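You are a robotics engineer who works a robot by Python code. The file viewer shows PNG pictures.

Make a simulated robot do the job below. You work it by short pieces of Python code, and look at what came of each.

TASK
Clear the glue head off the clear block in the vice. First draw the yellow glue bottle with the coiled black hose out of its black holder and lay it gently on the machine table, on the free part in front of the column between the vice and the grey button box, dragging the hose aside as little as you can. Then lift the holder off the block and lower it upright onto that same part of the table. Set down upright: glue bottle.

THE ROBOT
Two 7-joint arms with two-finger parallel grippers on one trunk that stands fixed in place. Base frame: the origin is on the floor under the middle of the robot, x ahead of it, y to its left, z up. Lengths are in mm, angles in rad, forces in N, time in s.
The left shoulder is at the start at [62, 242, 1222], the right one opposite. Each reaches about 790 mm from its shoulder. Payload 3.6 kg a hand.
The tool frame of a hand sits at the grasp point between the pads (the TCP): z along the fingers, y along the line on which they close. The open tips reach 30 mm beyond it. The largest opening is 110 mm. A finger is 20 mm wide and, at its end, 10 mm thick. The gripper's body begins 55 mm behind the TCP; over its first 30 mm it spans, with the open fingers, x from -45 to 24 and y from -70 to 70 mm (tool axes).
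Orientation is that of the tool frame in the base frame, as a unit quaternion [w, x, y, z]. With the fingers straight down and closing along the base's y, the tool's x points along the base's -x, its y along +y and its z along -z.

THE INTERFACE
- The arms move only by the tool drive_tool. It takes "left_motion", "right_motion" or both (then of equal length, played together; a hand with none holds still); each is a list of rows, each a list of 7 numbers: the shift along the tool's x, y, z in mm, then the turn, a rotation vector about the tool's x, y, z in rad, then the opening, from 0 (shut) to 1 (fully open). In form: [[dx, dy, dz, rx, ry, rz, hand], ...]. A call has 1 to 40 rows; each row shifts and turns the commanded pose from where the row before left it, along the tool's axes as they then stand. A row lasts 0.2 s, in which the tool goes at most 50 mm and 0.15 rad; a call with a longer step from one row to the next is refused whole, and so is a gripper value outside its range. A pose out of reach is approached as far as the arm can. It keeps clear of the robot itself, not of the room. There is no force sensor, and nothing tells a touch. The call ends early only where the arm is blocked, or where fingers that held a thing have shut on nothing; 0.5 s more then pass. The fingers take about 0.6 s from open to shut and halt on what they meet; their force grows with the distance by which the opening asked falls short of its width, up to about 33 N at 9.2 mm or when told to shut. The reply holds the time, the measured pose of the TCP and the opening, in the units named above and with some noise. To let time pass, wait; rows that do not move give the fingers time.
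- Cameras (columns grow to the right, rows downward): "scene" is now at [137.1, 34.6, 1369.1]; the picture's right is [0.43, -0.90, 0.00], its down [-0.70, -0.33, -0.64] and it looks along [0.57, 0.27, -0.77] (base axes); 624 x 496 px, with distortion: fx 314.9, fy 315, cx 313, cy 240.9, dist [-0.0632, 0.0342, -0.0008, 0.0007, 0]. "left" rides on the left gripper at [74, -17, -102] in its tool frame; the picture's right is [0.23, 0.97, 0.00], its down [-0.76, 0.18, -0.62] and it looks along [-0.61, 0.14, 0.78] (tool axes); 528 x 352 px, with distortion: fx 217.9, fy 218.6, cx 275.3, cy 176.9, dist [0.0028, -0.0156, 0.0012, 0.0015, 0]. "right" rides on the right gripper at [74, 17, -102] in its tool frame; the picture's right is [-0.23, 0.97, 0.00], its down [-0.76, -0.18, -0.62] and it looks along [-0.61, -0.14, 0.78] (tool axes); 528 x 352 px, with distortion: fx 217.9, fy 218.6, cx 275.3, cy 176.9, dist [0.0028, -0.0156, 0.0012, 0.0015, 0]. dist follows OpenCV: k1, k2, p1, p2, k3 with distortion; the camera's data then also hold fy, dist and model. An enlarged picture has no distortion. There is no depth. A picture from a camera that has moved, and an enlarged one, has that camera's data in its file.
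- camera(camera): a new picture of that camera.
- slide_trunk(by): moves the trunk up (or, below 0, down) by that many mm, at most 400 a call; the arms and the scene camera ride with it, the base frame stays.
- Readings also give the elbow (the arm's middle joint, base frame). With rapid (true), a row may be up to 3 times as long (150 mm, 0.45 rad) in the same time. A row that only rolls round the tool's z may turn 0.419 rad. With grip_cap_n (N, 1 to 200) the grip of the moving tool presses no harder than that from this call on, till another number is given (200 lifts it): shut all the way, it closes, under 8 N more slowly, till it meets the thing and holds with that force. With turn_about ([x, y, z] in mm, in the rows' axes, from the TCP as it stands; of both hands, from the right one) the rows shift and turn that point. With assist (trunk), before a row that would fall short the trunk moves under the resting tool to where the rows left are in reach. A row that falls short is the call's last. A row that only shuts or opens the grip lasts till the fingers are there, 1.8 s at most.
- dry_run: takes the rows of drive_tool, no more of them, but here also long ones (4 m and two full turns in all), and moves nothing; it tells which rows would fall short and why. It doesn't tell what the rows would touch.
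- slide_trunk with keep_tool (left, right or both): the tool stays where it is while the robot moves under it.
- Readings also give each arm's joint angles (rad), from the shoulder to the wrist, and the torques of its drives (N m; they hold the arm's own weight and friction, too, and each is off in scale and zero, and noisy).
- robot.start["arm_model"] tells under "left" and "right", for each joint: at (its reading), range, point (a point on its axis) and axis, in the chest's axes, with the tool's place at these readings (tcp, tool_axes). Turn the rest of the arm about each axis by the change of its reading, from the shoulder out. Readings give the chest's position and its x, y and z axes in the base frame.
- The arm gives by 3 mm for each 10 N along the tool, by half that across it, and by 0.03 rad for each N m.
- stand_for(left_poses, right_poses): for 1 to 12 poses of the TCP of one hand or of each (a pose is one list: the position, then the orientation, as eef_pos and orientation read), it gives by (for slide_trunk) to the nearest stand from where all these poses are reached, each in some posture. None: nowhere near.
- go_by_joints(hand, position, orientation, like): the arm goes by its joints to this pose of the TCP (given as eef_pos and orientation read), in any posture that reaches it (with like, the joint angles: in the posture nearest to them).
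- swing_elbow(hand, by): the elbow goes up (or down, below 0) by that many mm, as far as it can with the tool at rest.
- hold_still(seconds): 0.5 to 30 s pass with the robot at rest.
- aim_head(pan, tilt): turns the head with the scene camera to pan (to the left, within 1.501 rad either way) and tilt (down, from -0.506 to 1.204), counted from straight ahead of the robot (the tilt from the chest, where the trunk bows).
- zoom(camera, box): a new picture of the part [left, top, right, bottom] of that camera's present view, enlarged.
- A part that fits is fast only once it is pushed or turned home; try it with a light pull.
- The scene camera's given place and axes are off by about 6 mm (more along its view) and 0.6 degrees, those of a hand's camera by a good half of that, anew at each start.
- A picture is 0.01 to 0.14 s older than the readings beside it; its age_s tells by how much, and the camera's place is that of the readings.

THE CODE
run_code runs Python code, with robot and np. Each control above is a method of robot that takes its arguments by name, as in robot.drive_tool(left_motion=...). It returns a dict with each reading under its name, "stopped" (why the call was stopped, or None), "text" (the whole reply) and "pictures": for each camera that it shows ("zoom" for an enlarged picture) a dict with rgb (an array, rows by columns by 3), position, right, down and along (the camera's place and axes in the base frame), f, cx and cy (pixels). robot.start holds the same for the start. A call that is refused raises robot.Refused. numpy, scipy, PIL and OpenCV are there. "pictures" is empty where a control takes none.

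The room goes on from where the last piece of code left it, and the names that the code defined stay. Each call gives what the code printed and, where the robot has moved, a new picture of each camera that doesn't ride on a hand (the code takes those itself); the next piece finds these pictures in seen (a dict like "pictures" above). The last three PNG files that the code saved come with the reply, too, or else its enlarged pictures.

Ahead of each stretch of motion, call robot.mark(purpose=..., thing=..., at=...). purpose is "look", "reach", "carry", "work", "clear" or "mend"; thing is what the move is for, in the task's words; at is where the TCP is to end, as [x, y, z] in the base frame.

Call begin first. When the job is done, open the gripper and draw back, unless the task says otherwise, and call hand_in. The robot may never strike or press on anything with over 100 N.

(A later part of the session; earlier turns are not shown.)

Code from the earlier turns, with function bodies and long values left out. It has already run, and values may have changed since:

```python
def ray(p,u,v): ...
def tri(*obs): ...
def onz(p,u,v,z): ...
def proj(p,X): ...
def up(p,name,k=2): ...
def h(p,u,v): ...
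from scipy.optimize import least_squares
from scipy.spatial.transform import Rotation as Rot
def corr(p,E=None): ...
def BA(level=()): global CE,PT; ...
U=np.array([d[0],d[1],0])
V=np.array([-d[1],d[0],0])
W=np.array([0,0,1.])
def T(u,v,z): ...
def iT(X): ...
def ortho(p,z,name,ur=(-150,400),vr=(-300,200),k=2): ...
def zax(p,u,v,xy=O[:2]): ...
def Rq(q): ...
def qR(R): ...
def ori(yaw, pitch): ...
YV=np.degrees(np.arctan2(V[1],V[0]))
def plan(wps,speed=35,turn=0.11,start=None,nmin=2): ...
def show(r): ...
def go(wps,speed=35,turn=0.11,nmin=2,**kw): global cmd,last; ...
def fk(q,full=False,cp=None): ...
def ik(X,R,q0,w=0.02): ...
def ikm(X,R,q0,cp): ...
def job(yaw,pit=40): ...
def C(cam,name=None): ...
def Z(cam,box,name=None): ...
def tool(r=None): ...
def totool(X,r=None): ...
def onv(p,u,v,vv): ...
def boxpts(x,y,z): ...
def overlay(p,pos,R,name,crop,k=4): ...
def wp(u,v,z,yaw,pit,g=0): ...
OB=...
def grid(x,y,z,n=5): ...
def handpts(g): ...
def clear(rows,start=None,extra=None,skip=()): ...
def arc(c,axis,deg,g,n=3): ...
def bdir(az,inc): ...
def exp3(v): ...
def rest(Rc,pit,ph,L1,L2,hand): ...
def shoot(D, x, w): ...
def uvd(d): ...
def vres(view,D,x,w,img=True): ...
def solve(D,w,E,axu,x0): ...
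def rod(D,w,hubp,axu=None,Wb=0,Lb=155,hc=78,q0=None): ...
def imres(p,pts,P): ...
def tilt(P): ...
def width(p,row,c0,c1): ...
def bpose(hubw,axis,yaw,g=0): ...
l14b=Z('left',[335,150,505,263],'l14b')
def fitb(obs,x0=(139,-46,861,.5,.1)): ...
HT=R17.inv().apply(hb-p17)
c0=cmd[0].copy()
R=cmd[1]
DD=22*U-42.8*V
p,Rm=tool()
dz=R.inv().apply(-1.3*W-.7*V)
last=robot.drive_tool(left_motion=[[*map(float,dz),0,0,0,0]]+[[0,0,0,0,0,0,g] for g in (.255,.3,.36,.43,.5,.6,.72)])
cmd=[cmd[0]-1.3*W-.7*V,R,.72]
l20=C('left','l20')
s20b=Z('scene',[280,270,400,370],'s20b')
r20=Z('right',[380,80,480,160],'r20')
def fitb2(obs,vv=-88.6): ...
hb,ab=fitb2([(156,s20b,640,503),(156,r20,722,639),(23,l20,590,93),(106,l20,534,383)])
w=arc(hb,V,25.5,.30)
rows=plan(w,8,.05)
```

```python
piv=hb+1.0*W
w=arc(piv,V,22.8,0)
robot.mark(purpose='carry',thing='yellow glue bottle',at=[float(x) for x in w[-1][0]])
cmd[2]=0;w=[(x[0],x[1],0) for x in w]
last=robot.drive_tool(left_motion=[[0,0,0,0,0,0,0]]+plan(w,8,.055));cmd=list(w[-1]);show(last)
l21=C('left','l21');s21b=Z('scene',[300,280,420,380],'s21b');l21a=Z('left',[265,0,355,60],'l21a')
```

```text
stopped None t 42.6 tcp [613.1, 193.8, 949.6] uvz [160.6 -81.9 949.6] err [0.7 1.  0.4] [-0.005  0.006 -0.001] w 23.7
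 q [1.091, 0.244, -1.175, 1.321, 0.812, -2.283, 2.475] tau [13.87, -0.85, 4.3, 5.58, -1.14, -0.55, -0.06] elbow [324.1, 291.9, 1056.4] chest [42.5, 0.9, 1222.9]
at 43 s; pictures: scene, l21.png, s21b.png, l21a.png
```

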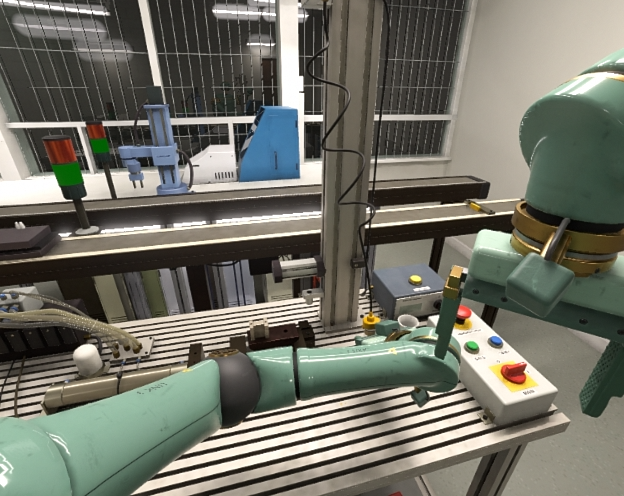

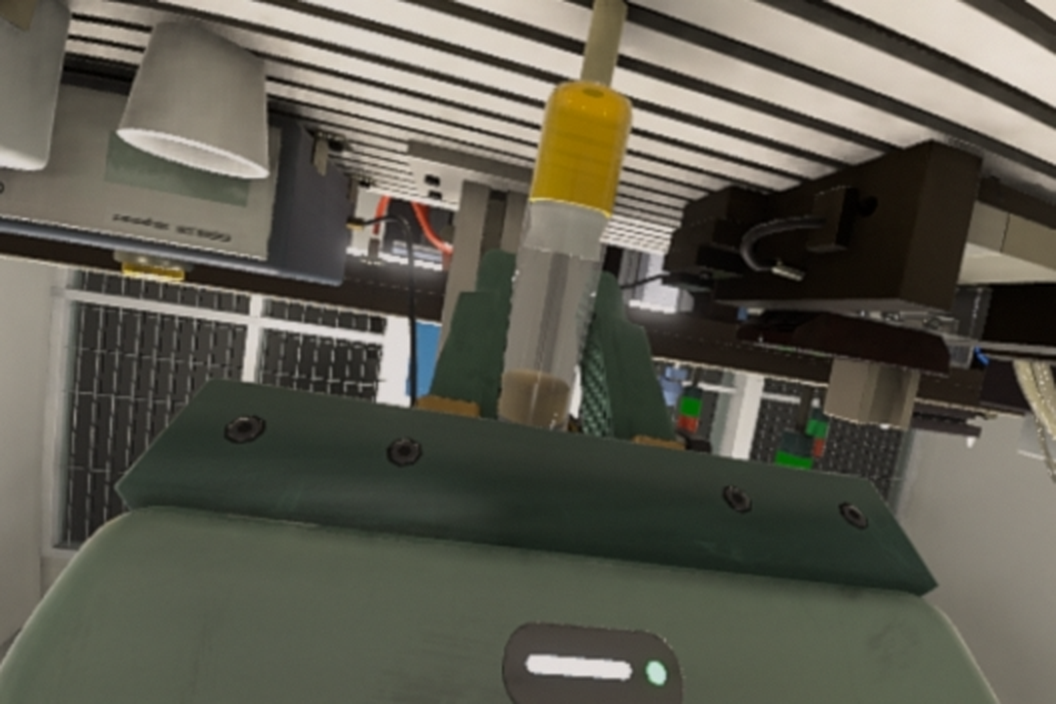

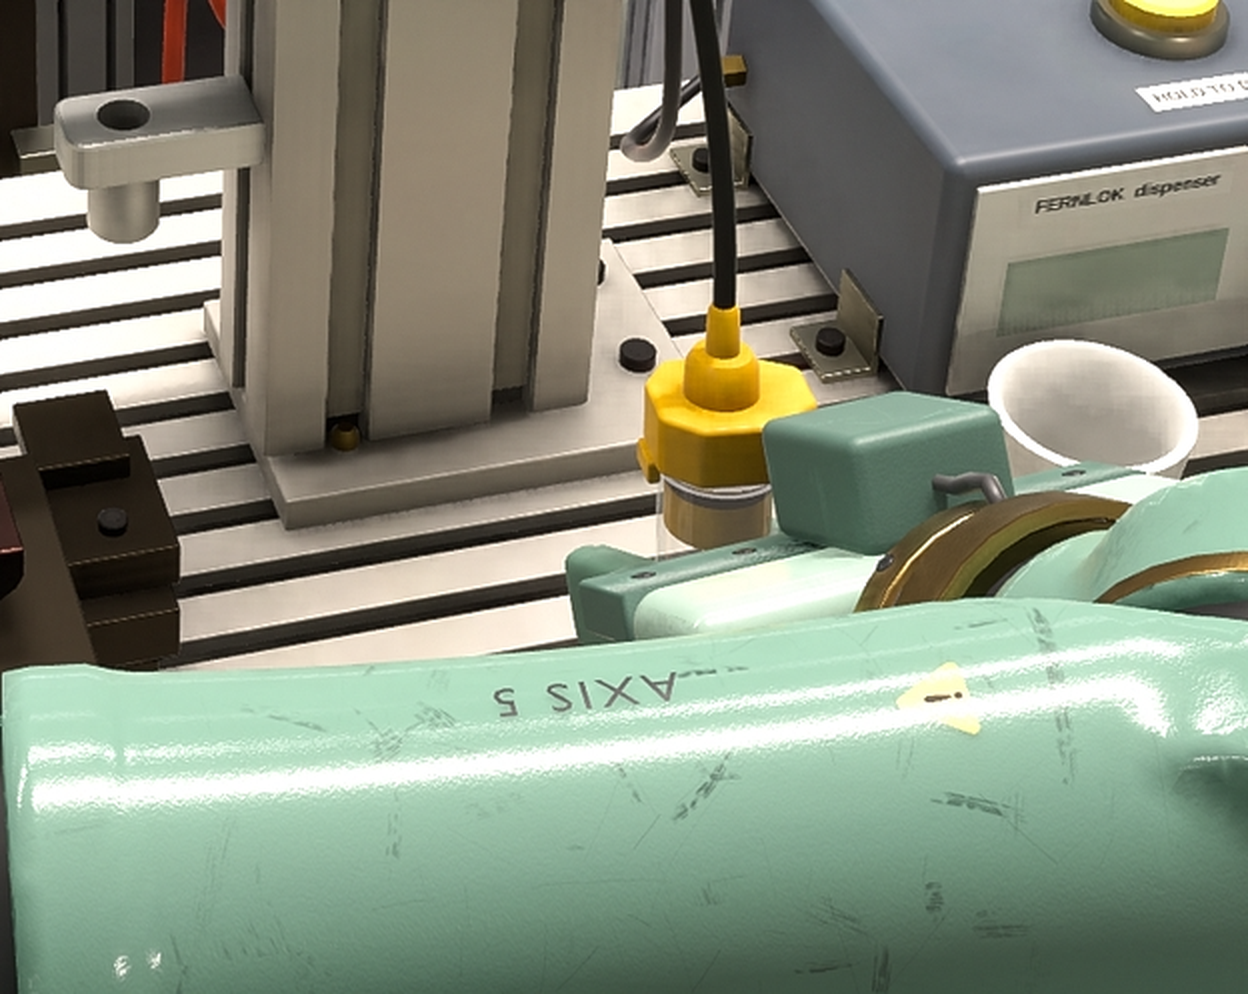

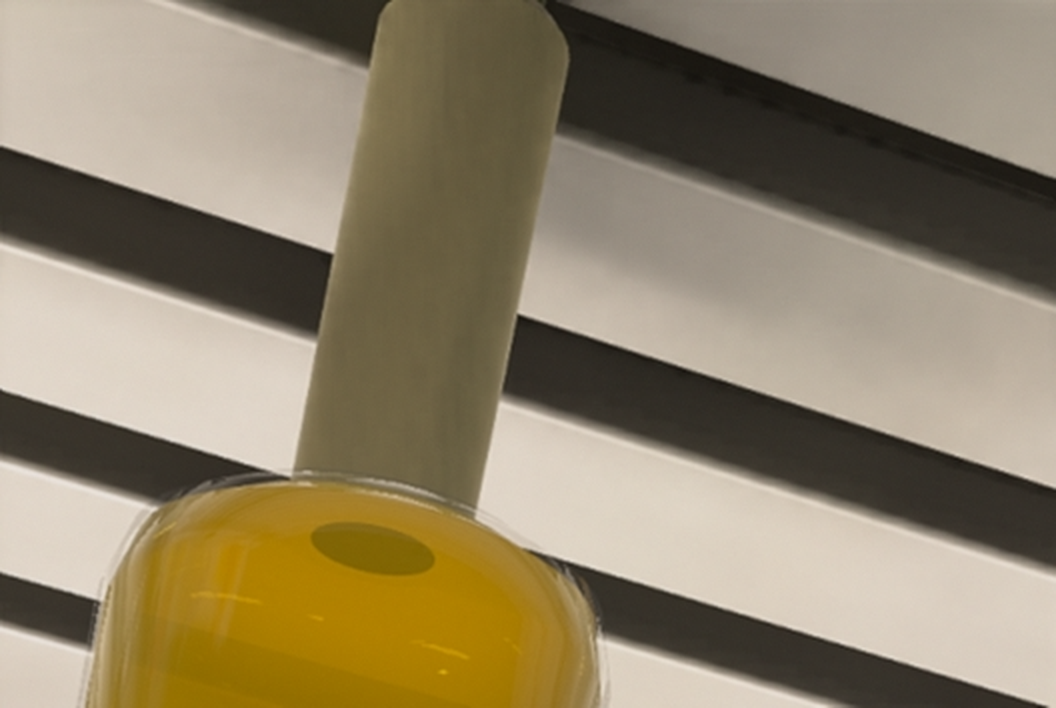

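```python
R=cmd[1];dz=R.inv().apply(-1.0*W)
robot.mark(purpose='clear',thing='yellow glue bottle',at=[float(x) for x in cmd[0]+cmd[1].apply([0,0,-70])])
last=robot.drive_tool(left_motion=[[*map(float,dz),0,0,0,0]]+[[0,0,0,0,0,0,g] for g in (.255,.3,.36,.43)]);cmd=[cmd[0]-1.0*W,R,.43];show(last)
l22=C('left','l22');s22b=Z('scene',[300,280,420,380],'s22b');l22a=Z('left',[265,0,355,60],'l22a')
```

```text
stopped None t 44.4 tcp [613.6, 194.0, 950.9] uvz [160.8 -81.4 950.9] err [1.2 1.2 2.7] [-0.001  0.003 -0.   ] w 47.5
 q [1.091, 0.244, -1.178, 1.319, 0.806, -2.279, 2.473] tau [12.87, -0.63, 4.4, 5.43, -0.82, -0.71, -0.08] elbow [327.6, 291.2, 1059.8] chest [42.7, 1.0, 1222.9]
at 44 s; pictures: scene, l22.png, s22b.png, l22a.png
```

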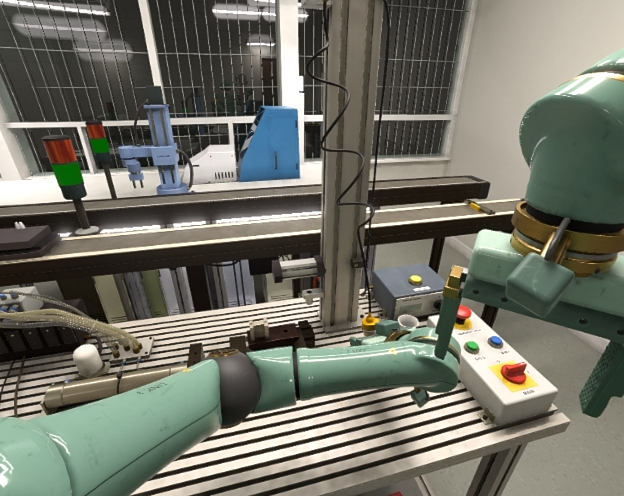

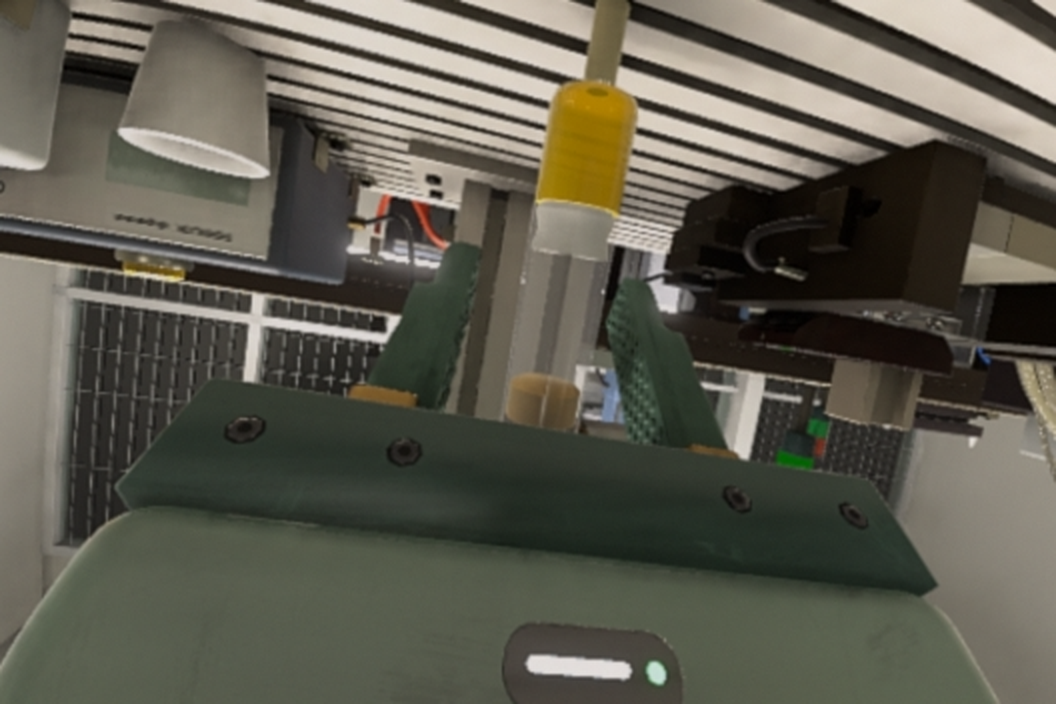

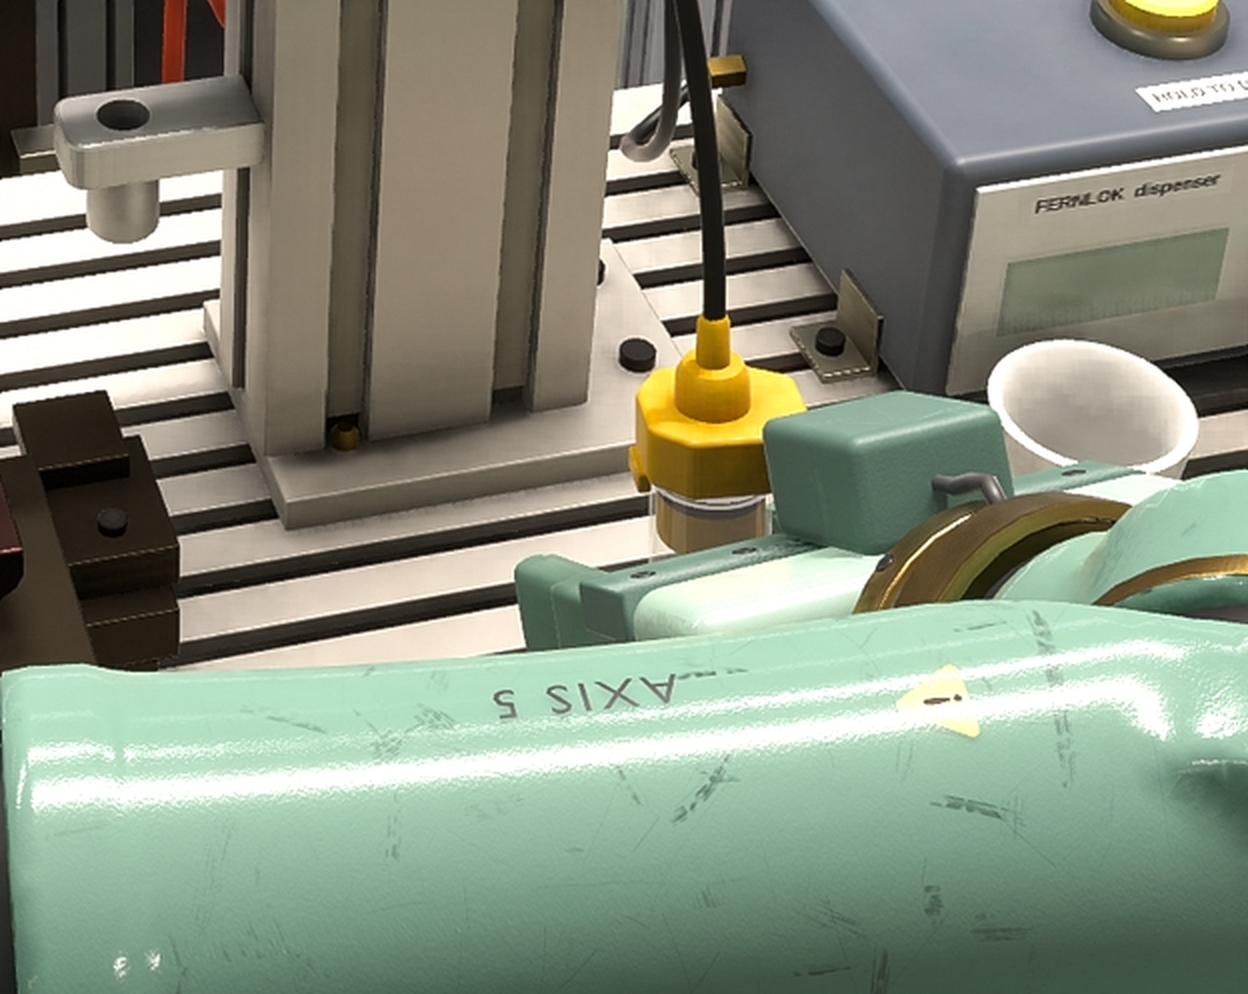

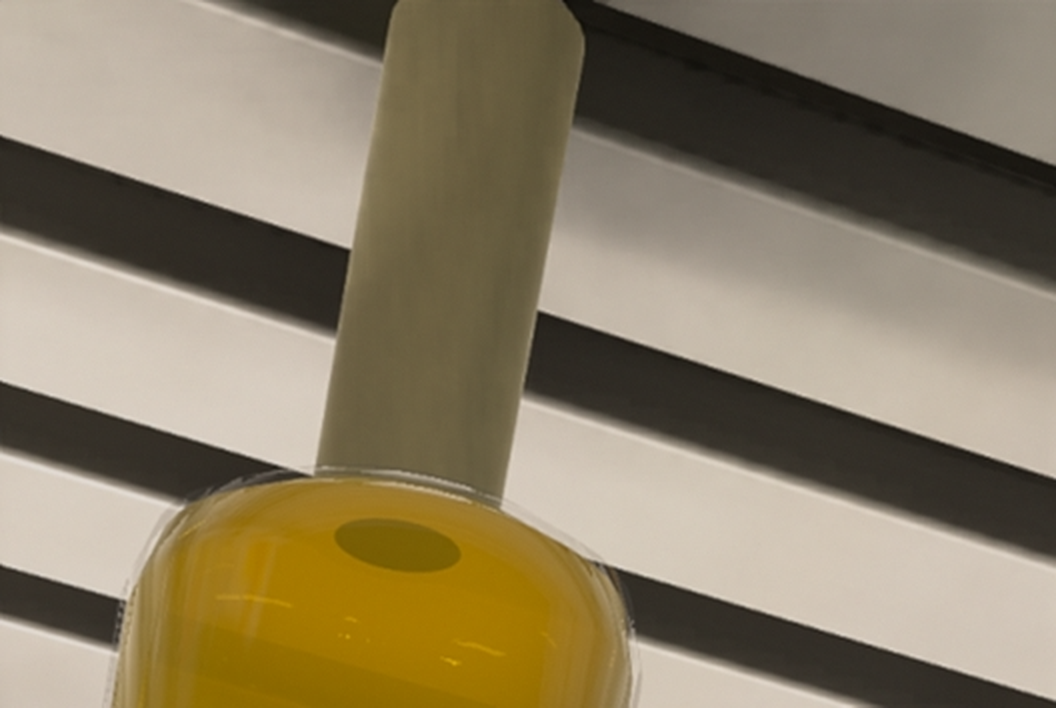

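```python
hb,ab=fitb2([(156,s22b,714,319),(23,l22,597,91),(106,l22,543,385)])
OB['bottle']=((141,179),(-101,-50),(860,1015));OB['hose1']=((135,165),(-72,-40),(1015,1180));OB['hose2']=((60,160),(-75,10),(1180,1520))
print('hole',iT(onz(*h(corr(s20b),86,598),936.5)),'FR',iT(onz(*h(corr(s20b),217,650),936.5)),'BR',iT(onz(*h(corr(s20b),179,517),936.5)))
p,_=tool();cmd=[p,cmd[1],.43];R=cmd[1];RH=ori(YV-90,90)
w=[(p+R.apply([0,0,-55]),R,.58),(T(75,-150,1025),ori(12,58),.68),(T(-24,-45,1020),ori(YV-84,86),.68),(T(-29,1.5,990),RH,.68)]
rows=plan(w,35,.12);print(len(rows),np.linalg.norm(np.array(rows)[:,:3],axis=1).max(),np.linalg.norm(np.array(rows)[:,3:6],axis=1).max());print(clear(rows[3:],start=None if 0 else None) if 0 else clear(rows));print(clear(plan(w[1:],35,.12,start=w[0]),start=w[0]));print(robot.dry_run(left_motion=rows)['text'])
```

```text
hub [160.8 -88.6 858.1] along 1.0 cross 7.0 tilt 7.1 res 0.5
hole [  1.    3.  936.5] FR [ 25.6 -19.5 936.5] BR [ 25.9  24.1 936.5]
20 29.962412989103047 0.11760585664494105
{('hand', 'bottle'): (3, 0), ('hand', 'hose1'): (44, 0), ('hand', 'hbr'): (13, 18), ('hand', 'bar'): (0, 19), ('hand', 'hose2'): (40, 19), ('hand', 'holder'): (28, 19), ('hand', 'vice'): (44, 19)}
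{('hand', 'bottle'): (8, 1), ('hand', 'hbr'): (13, 16), ('hand', 'bar'): (0, 17), ('hand', 'hose2'): (40, 17), ('hand', 'holder'): (28, 17), ('hand', 'vice'): (44, 17)}
left hand would fall short: row 5, 6, 7, 8, 9, 10, 11, 12, 13, 14, 15, 16, 17 (row 5: the arm would meet the other arm; short by 9.0 mm and 0.07 rad; another posture of the arm reaches the last pose; with assist the robot looks for a place from which the rows are in reach)
at 44 s; pictures: scene
```

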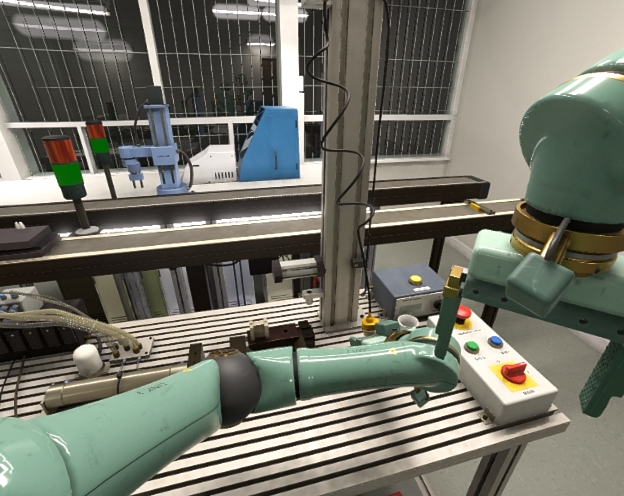

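```python
RH=ori(YV,70);aH=RH.apply([0,0,1]);GH=T(-54.2,2.2,955)-17*aH
OB['bottle']=((147,174),(-99,-62),(860,975));OB['cap']=((139,179),(-92,-52),(970,1015))
for name,w in {'a':[(p-50*V+4*W,R,.58),(T(70,-140,975),ori(42,40),.65),(T(-30,-70,1015),ori(YV,60),.65),(GH-42*aH,RH,.65)],
 'b':[(p-48*V-6*U+4*W,Rot.from_rotvec(-W*.15)*R,.62),(T(80,-135,975),ori(30,40),.65),(T(-25,-70,1015),ori(38,60),.65),(GH-42*aH,RH,.65)]}.items():
    rows=plan(w,30,.11);print(name,len(rows),clear(rows));print(clear(plan(w[1:],30,.11,start=w[0]),start=w[0]));print(robot.dry_run(left_motion=rows)['text']);globals()['w'+name]=w
```

```text
a 12 {('hand', 'bottle'): (9, 3), ('hand', 'cap'): (13, 0), ('hand', 'hbr'): (17, 11), ('hand', 'holder'): (42, 11)}
{('hand', 'bottle'): (5, 0), ('hand', 'cap'): (23, 2), ('hand', 'hbr'): (17, 10), ('hand', 'holder'): (42, 10)}
every row is in reach
b 12 {('hand', 'bottle'): (11, 2), ('hand', 'cap'): (13, 0), ('hand', 'vice'): (42, 4), ('hand', 'hbr'): (17, 11), ('hand', 'holder'): (42, 11)}
{('hand', 'bottle'): (8, 0), ('hand', 'cap'): (24, 1), ('hand', 'vice'): (41, 2), ('hand', 'hbr'): (17, 9), ('hand', 'holder'): (42, 9)}
every row is in reach
at 44 s; pictures: scene
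```

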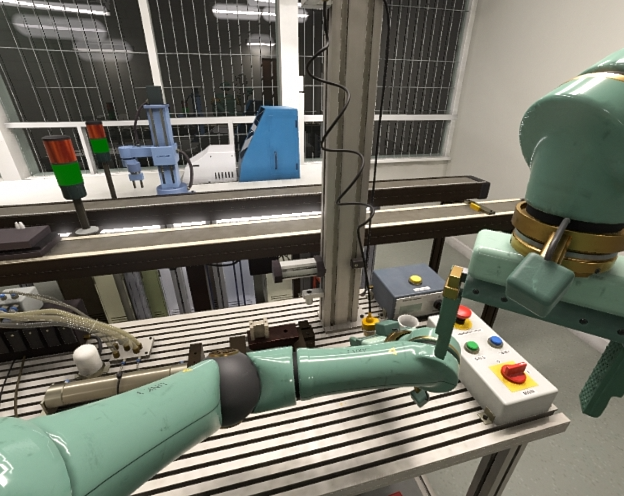

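```python
w=[(p-60*V-6*U+4*W,Rot.from_rotvec(-W*.15)*R,.65),(T(80,-150,975),ori(34,40),.65),(T(-25,-72,1015),ori(40,60),.65),(GH-42*aH,RH,.62)]
rows=plan(w,28,.11);print(clear(plan(w[1:],28,.11,start=w[0]),start=w[0]));t=robot.dry_run(left_motion=rows)['text'];print(t)
if 'every row' in t:
    robot.mark(purpose='reach',thing='black holder',at=[float(x) for x in GH])
    go(w,28,.11)
    l23=C('left','l23');s23b=Z('scene',[300,290,450,410],'s23b');l23a=Z('left',[150,90,370,237],'l23a')
```

```text
{('hand', 'bottle'): (20, 0), ('hand', 'cap'): (33, 0), ('hand', 'hbr'): (16, 10), ('hand', 'holder'): (42, 10)}
every row is in reach
stopped None t 47.7 tcp [505.4, 389.2, 1009.8] uvz [ -53.6  -19.6 1009.8] err [-0.7 -1.5 -0.6] [-0.001  0.     0.001] w 67.9
 q [0.897, 0.918, -0.606, 1.833, 1.71, -2.365, 2.173] tau [10.24, 7.43, 5.07, 3.61, -0.25, -0.29, -0.1] elbow [221.1, 479.7, 1094.9] chest [42.6, 1.3, 1222.4]
at 48 s; pictures: scene, l23.png, s23b.png, l23a.png
```

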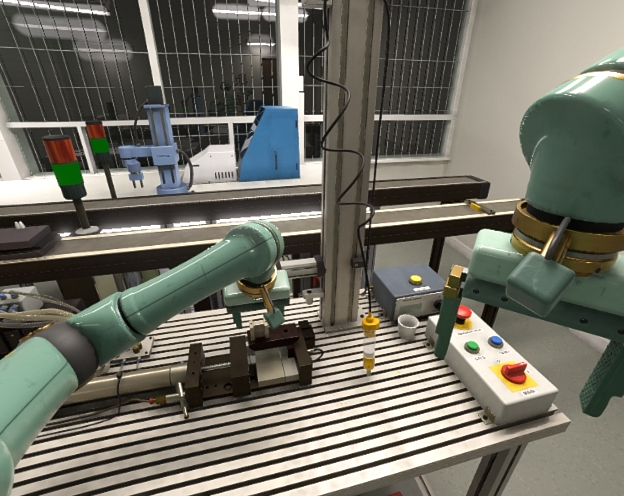

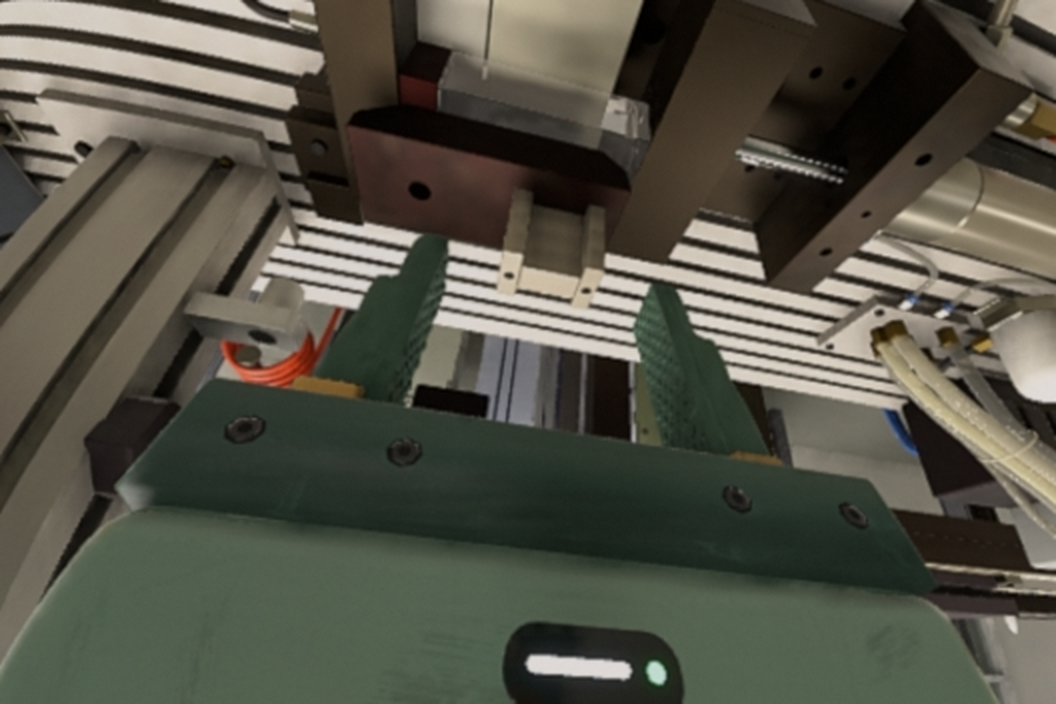

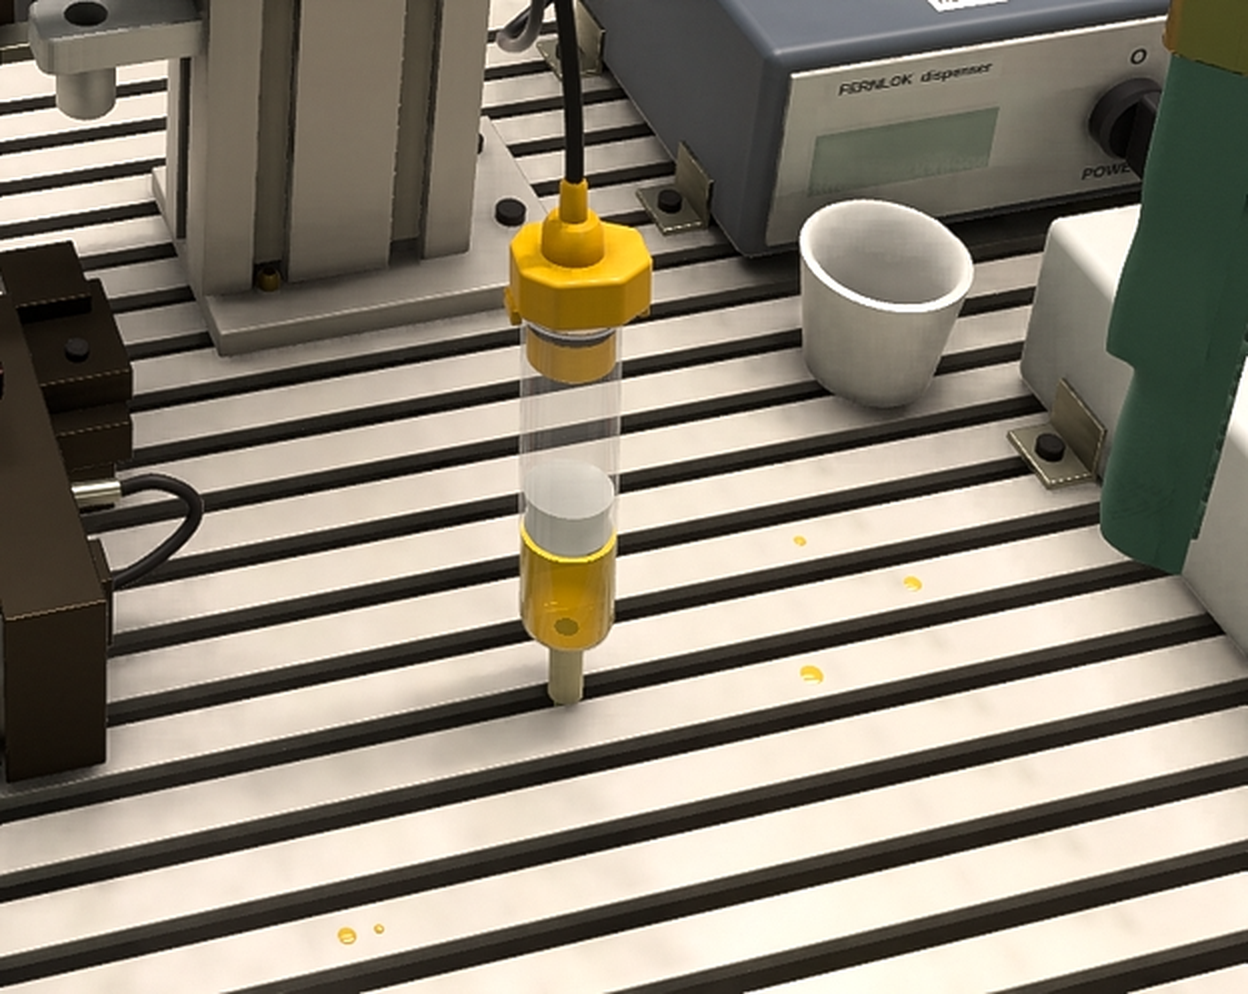

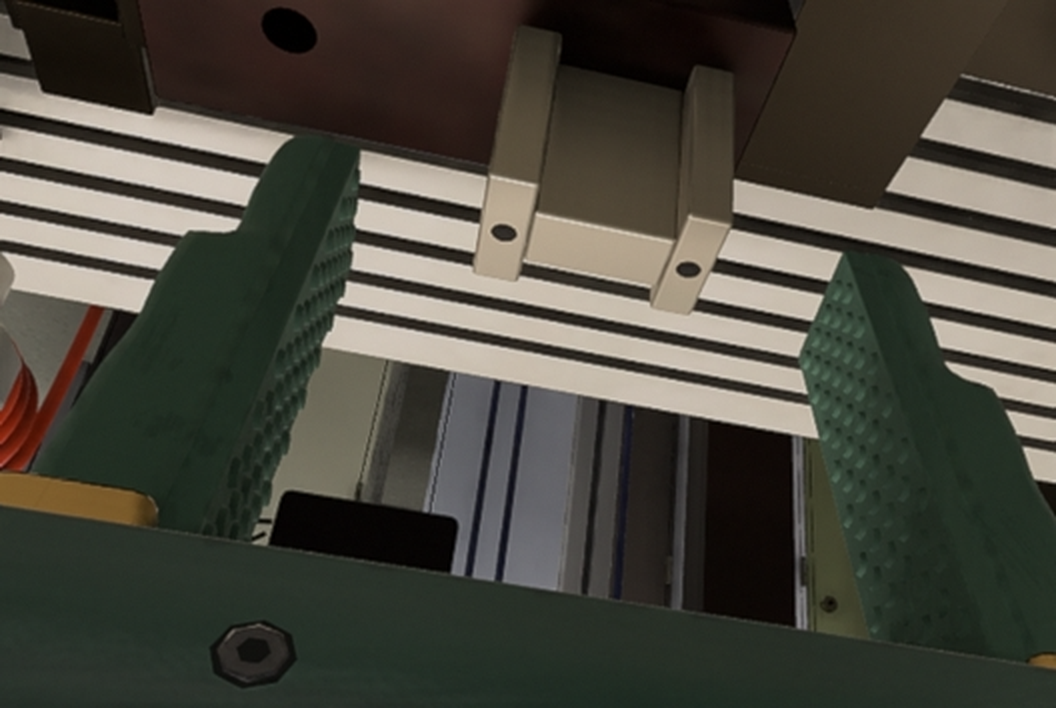

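```python
hL=onz(*h(corr(l23a),688,270),971.2);hR=onz(*h(corr(l23a),503,232),971.2);print(iT(hL),iT(hR),iT(onz(*h(corr(l23a),289,31),936.4)))
c=(hL+hR)/2;c[2]=955;GH=c-17*aH
p,_=tool();cmd[0]=p
assert np.linalg.norm(iT(c)[:2]-[-54,2])<4
rows=plan([(GH,RH,.48)],14)+[[0,0,0,0,0,0,0]]
last=robot.drive_tool(left_motion=rows,grip_cap_n=200);cmd=[GH,RH,0];show(last);gh=last
l24=C('left','l24');s24=Z('scene',[225,295,335,385],'s24')
```

```text
[-7.040e+01 -2.000e-01  9.712e+02] [-4.070e+01 -2.000e-01  9.712e+02] [2.000e-01 1.100e+00 9.364e+02]
stopped None t 49.6 tcp [514.6, 401.8, 969.9] uvz [-56.   -4.2 969.9] err [ 1.   1.6 -1.1] [-0.002 -0.003  0.001] w 37.1
 q [0.792, 0.871, -0.545, 1.758, 1.525, -2.229, 2.009] tau [9.47, 8.4, 4.65, 4.23, -0.3, 0.01, -0.07] elbow [214.0, 473.2, 1070.6] chest [42.4, 1.2, 1222.4]
at 50 s; pictures: scene, l24.png, s24.png
```

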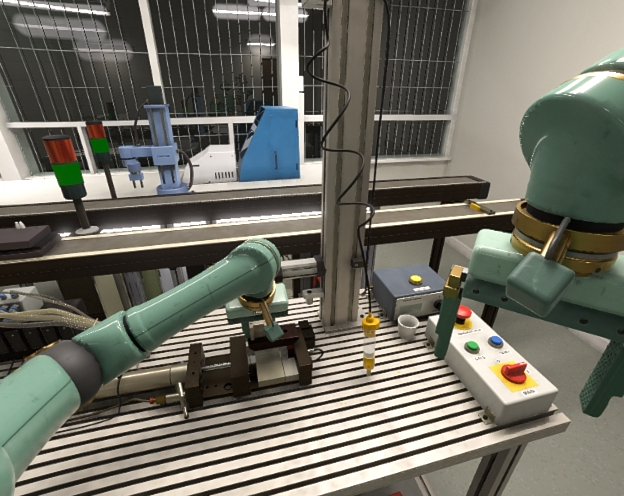

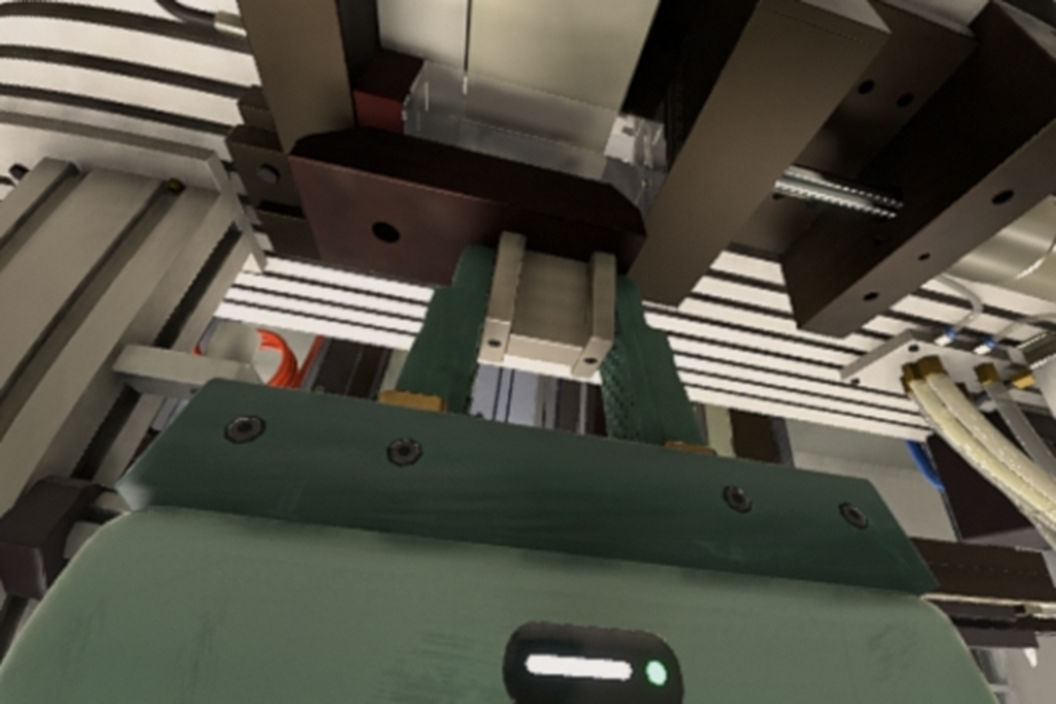

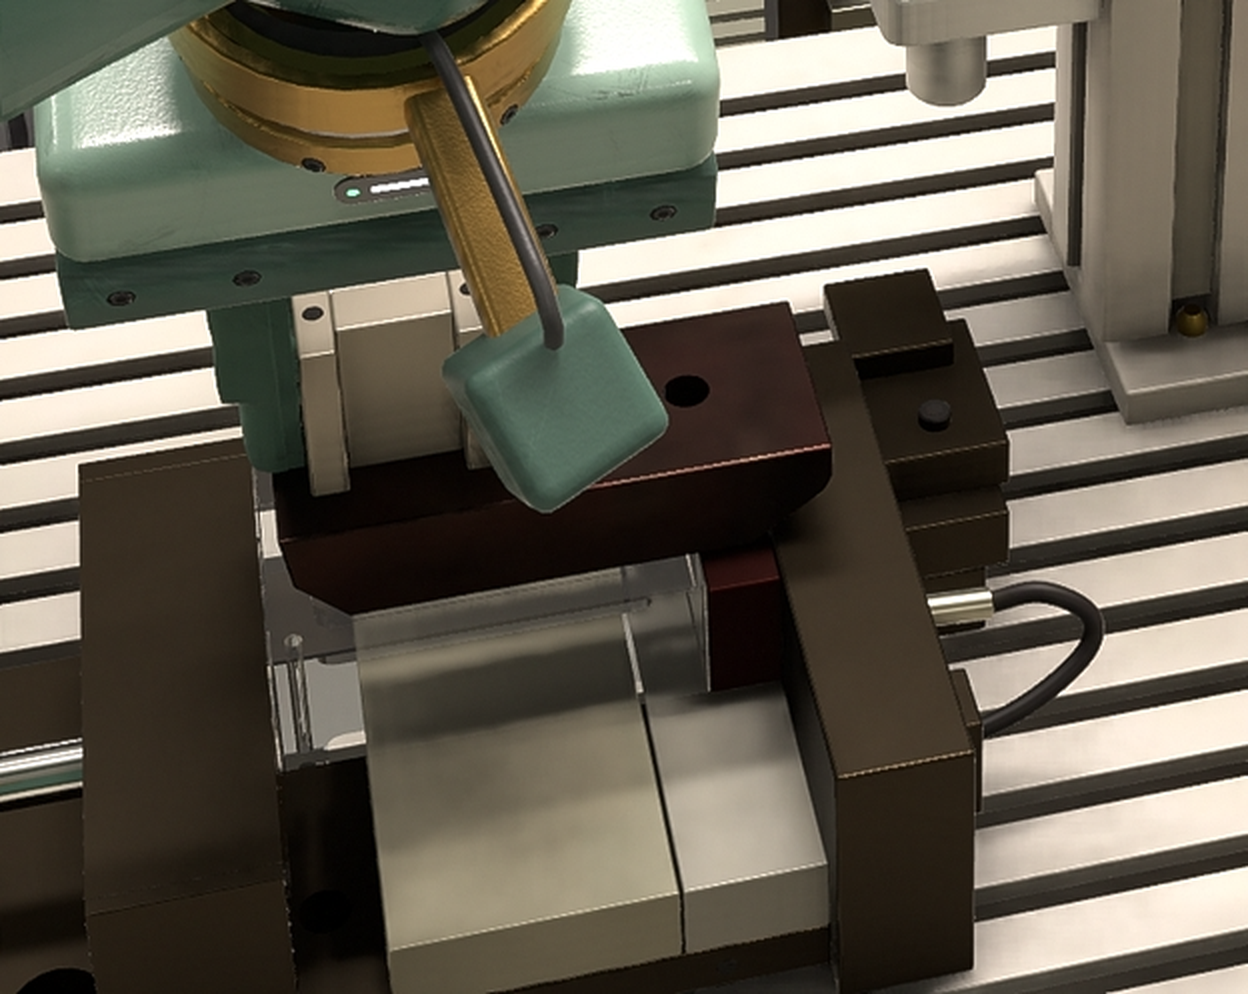

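```python
print('bottom corner',iT(tri(h(corr(s24),355,615),h(corr(l14b),790,420),h(corr(l24),611,186))[0]),'top',iT(tri(h(corr(s24),279,543),h(corr(l14b),765,585),h(corr(l24),645,236))[0]))
robot.mark(purpose='carry',thing='black holder',at=[float(x) for x in T(163,-152,918)])
go([(GH+28*W,RH,0)],speed=9)
l25=C('left','l25');s25=Z('scene',[225,295,335,385],'s25');r25=Z('right',[428,40,528,140],'r25')
```

```text
bottom corner [-68.5 -20.5 915.6] top [-80.4 -20.2 936. ]
stopped None t 50.9 tcp [514.2, 401.3, 996.6] uvz [-55.9  -4.8 996.6] err [ 0.6  1.1 -2.4] [-0.002  0.002  0.001] w 37.1
 q [0.864, 0.894, -0.567, 1.777, 1.635, -2.318, 2.082] tau [11.63, 8.72, 5.65, 5.11, -0.43, -0.3, -0.02] elbow [222.6, 473.0, 1087.1] chest [42.9, 1.4, 1222.3]
at 51 s; pictures: scene, l25.png, s25.png, r25.png
```

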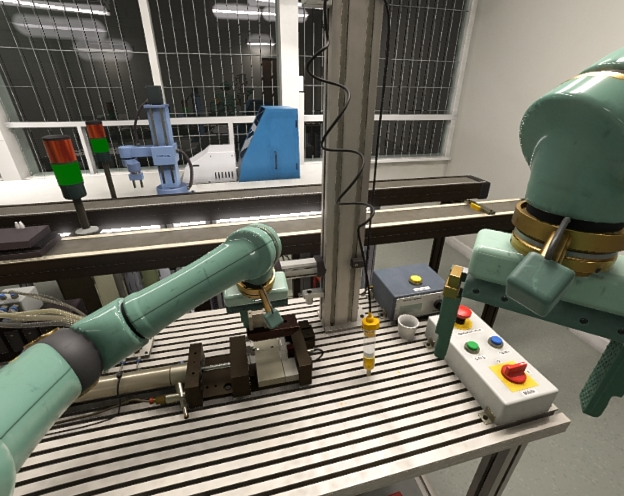

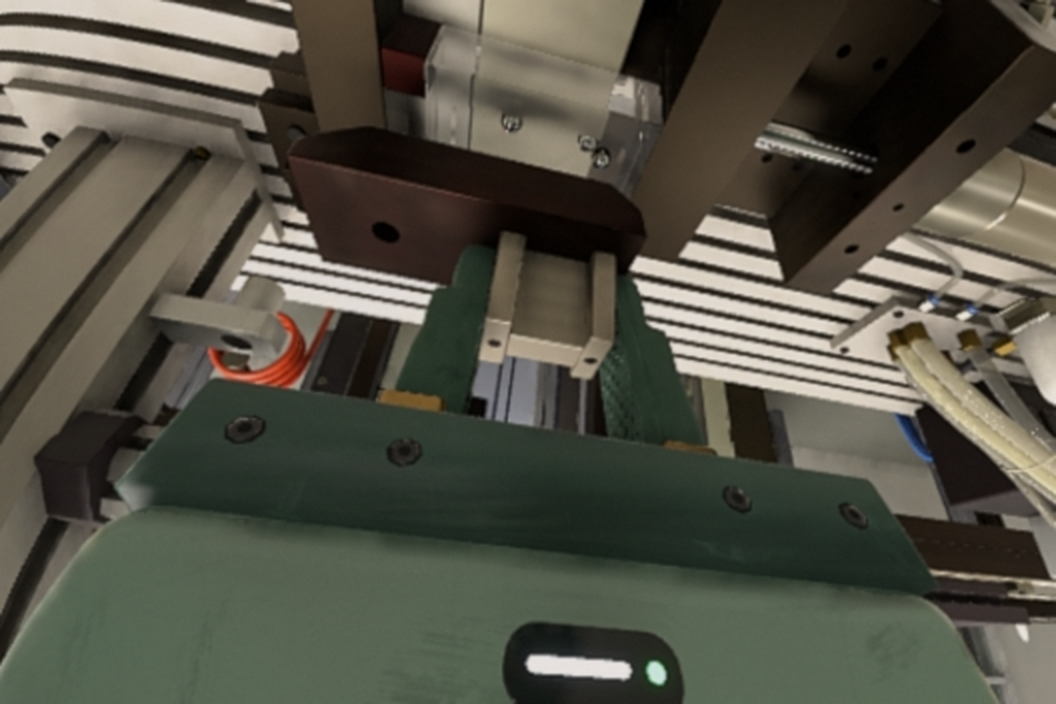

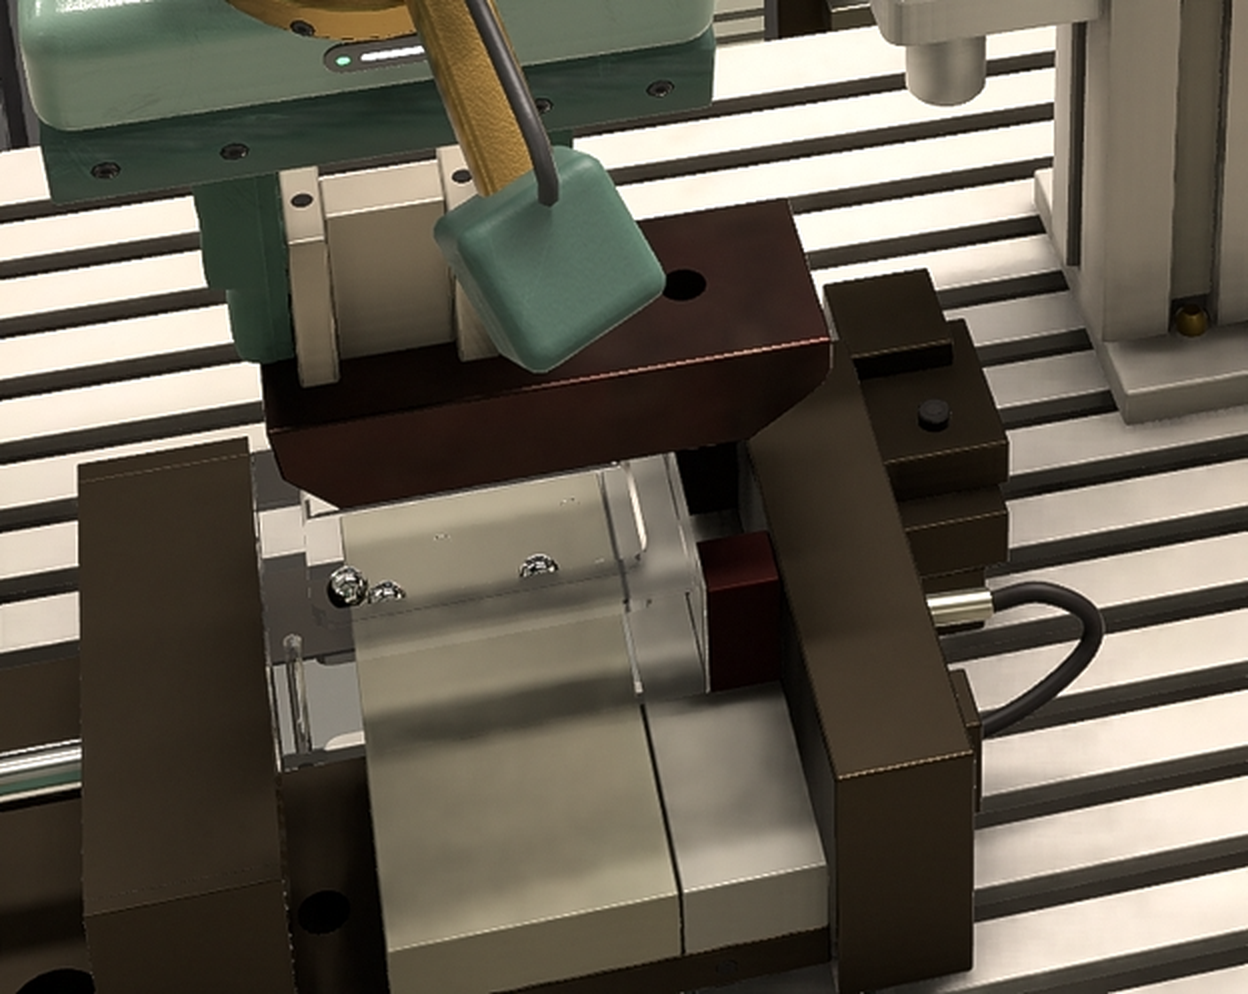

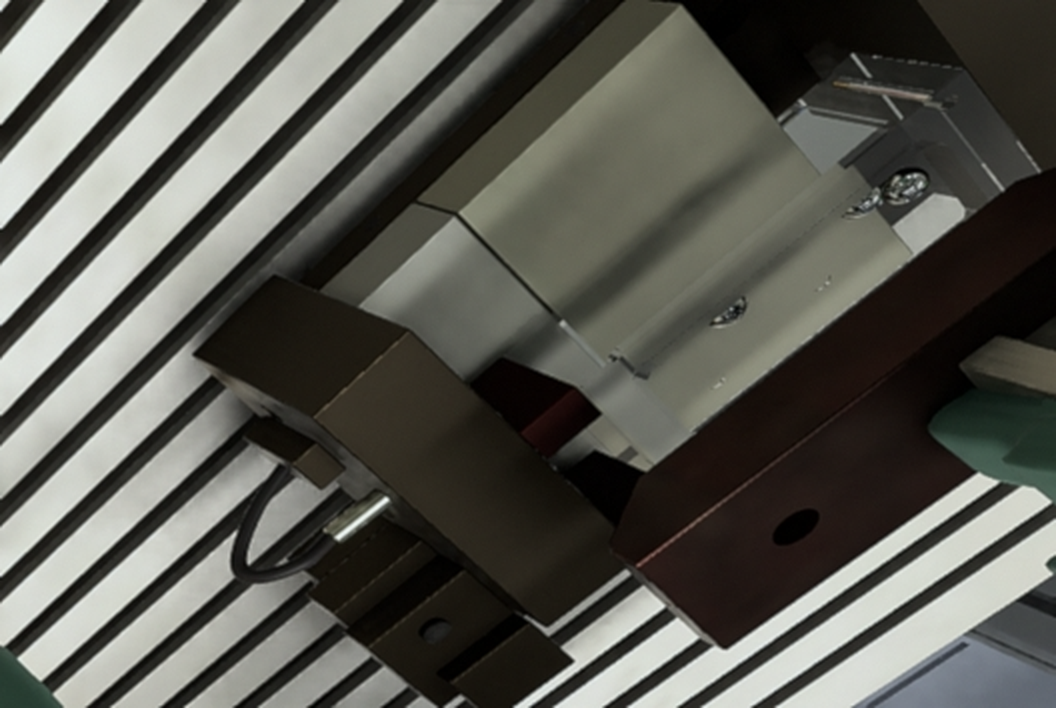

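```python
pg,Rgh=tool(gh);hp=Rgh.inv().apply(np.array([T(*x) for x in grid((-81,26),(-21,23),(915.5,936))])-pg)
w=[(T(-14,-100,1000),RH,0),(T(75,-152,980),RH,0),(T(150,-155,945),RH,0),(T(158,-155,927),RH,0)]
rows=plan(w,28);print(len(rows),clear(rows,extra=hp,skip=('holder','hbr')));t=robot.dry_run(left_motion=rows+plan([(T(158,-155,912),RH,0)],start=w[-1]))['text'];print(t)
if 'every row' in t:
    go(w,28)
    l26=C('left','l26');r26=Z('right',[320,90,440,190],'r26');s26=Z('scene',[310,300,470,430],'s26')
```

```text
13 {('load', 'vice'): (29, 1), ('load', 'vice2'): (30, 1), ('load', 'cap'): (32, 6), ('load', 'bottle'): (24, 7), ('hand', 'bottle'): (36, 10), ('hand', 'cap'): (40, 12)}
every row is in reach
stopped None t 53.9 tcp [560.7, 143.8, 924.2] uvz [ 158.8 -154.3  924.2] err [ 1.1 -0.1 -2.8] [0.002 0.002 0.002] w 37.1
 q [1.148, 0.328, -1.138, 1.435, 1.459, -2.203, 2.463] tau [13.95, -0.27, 5.68, 5.58, -0.68, -0.31, -0.14] elbow [331.0, 316.9, 1077.0] chest [42.4, 0.2, 1224.3]
at 54 s; pictures: scene, l26.png, r26.png, s26.png
```

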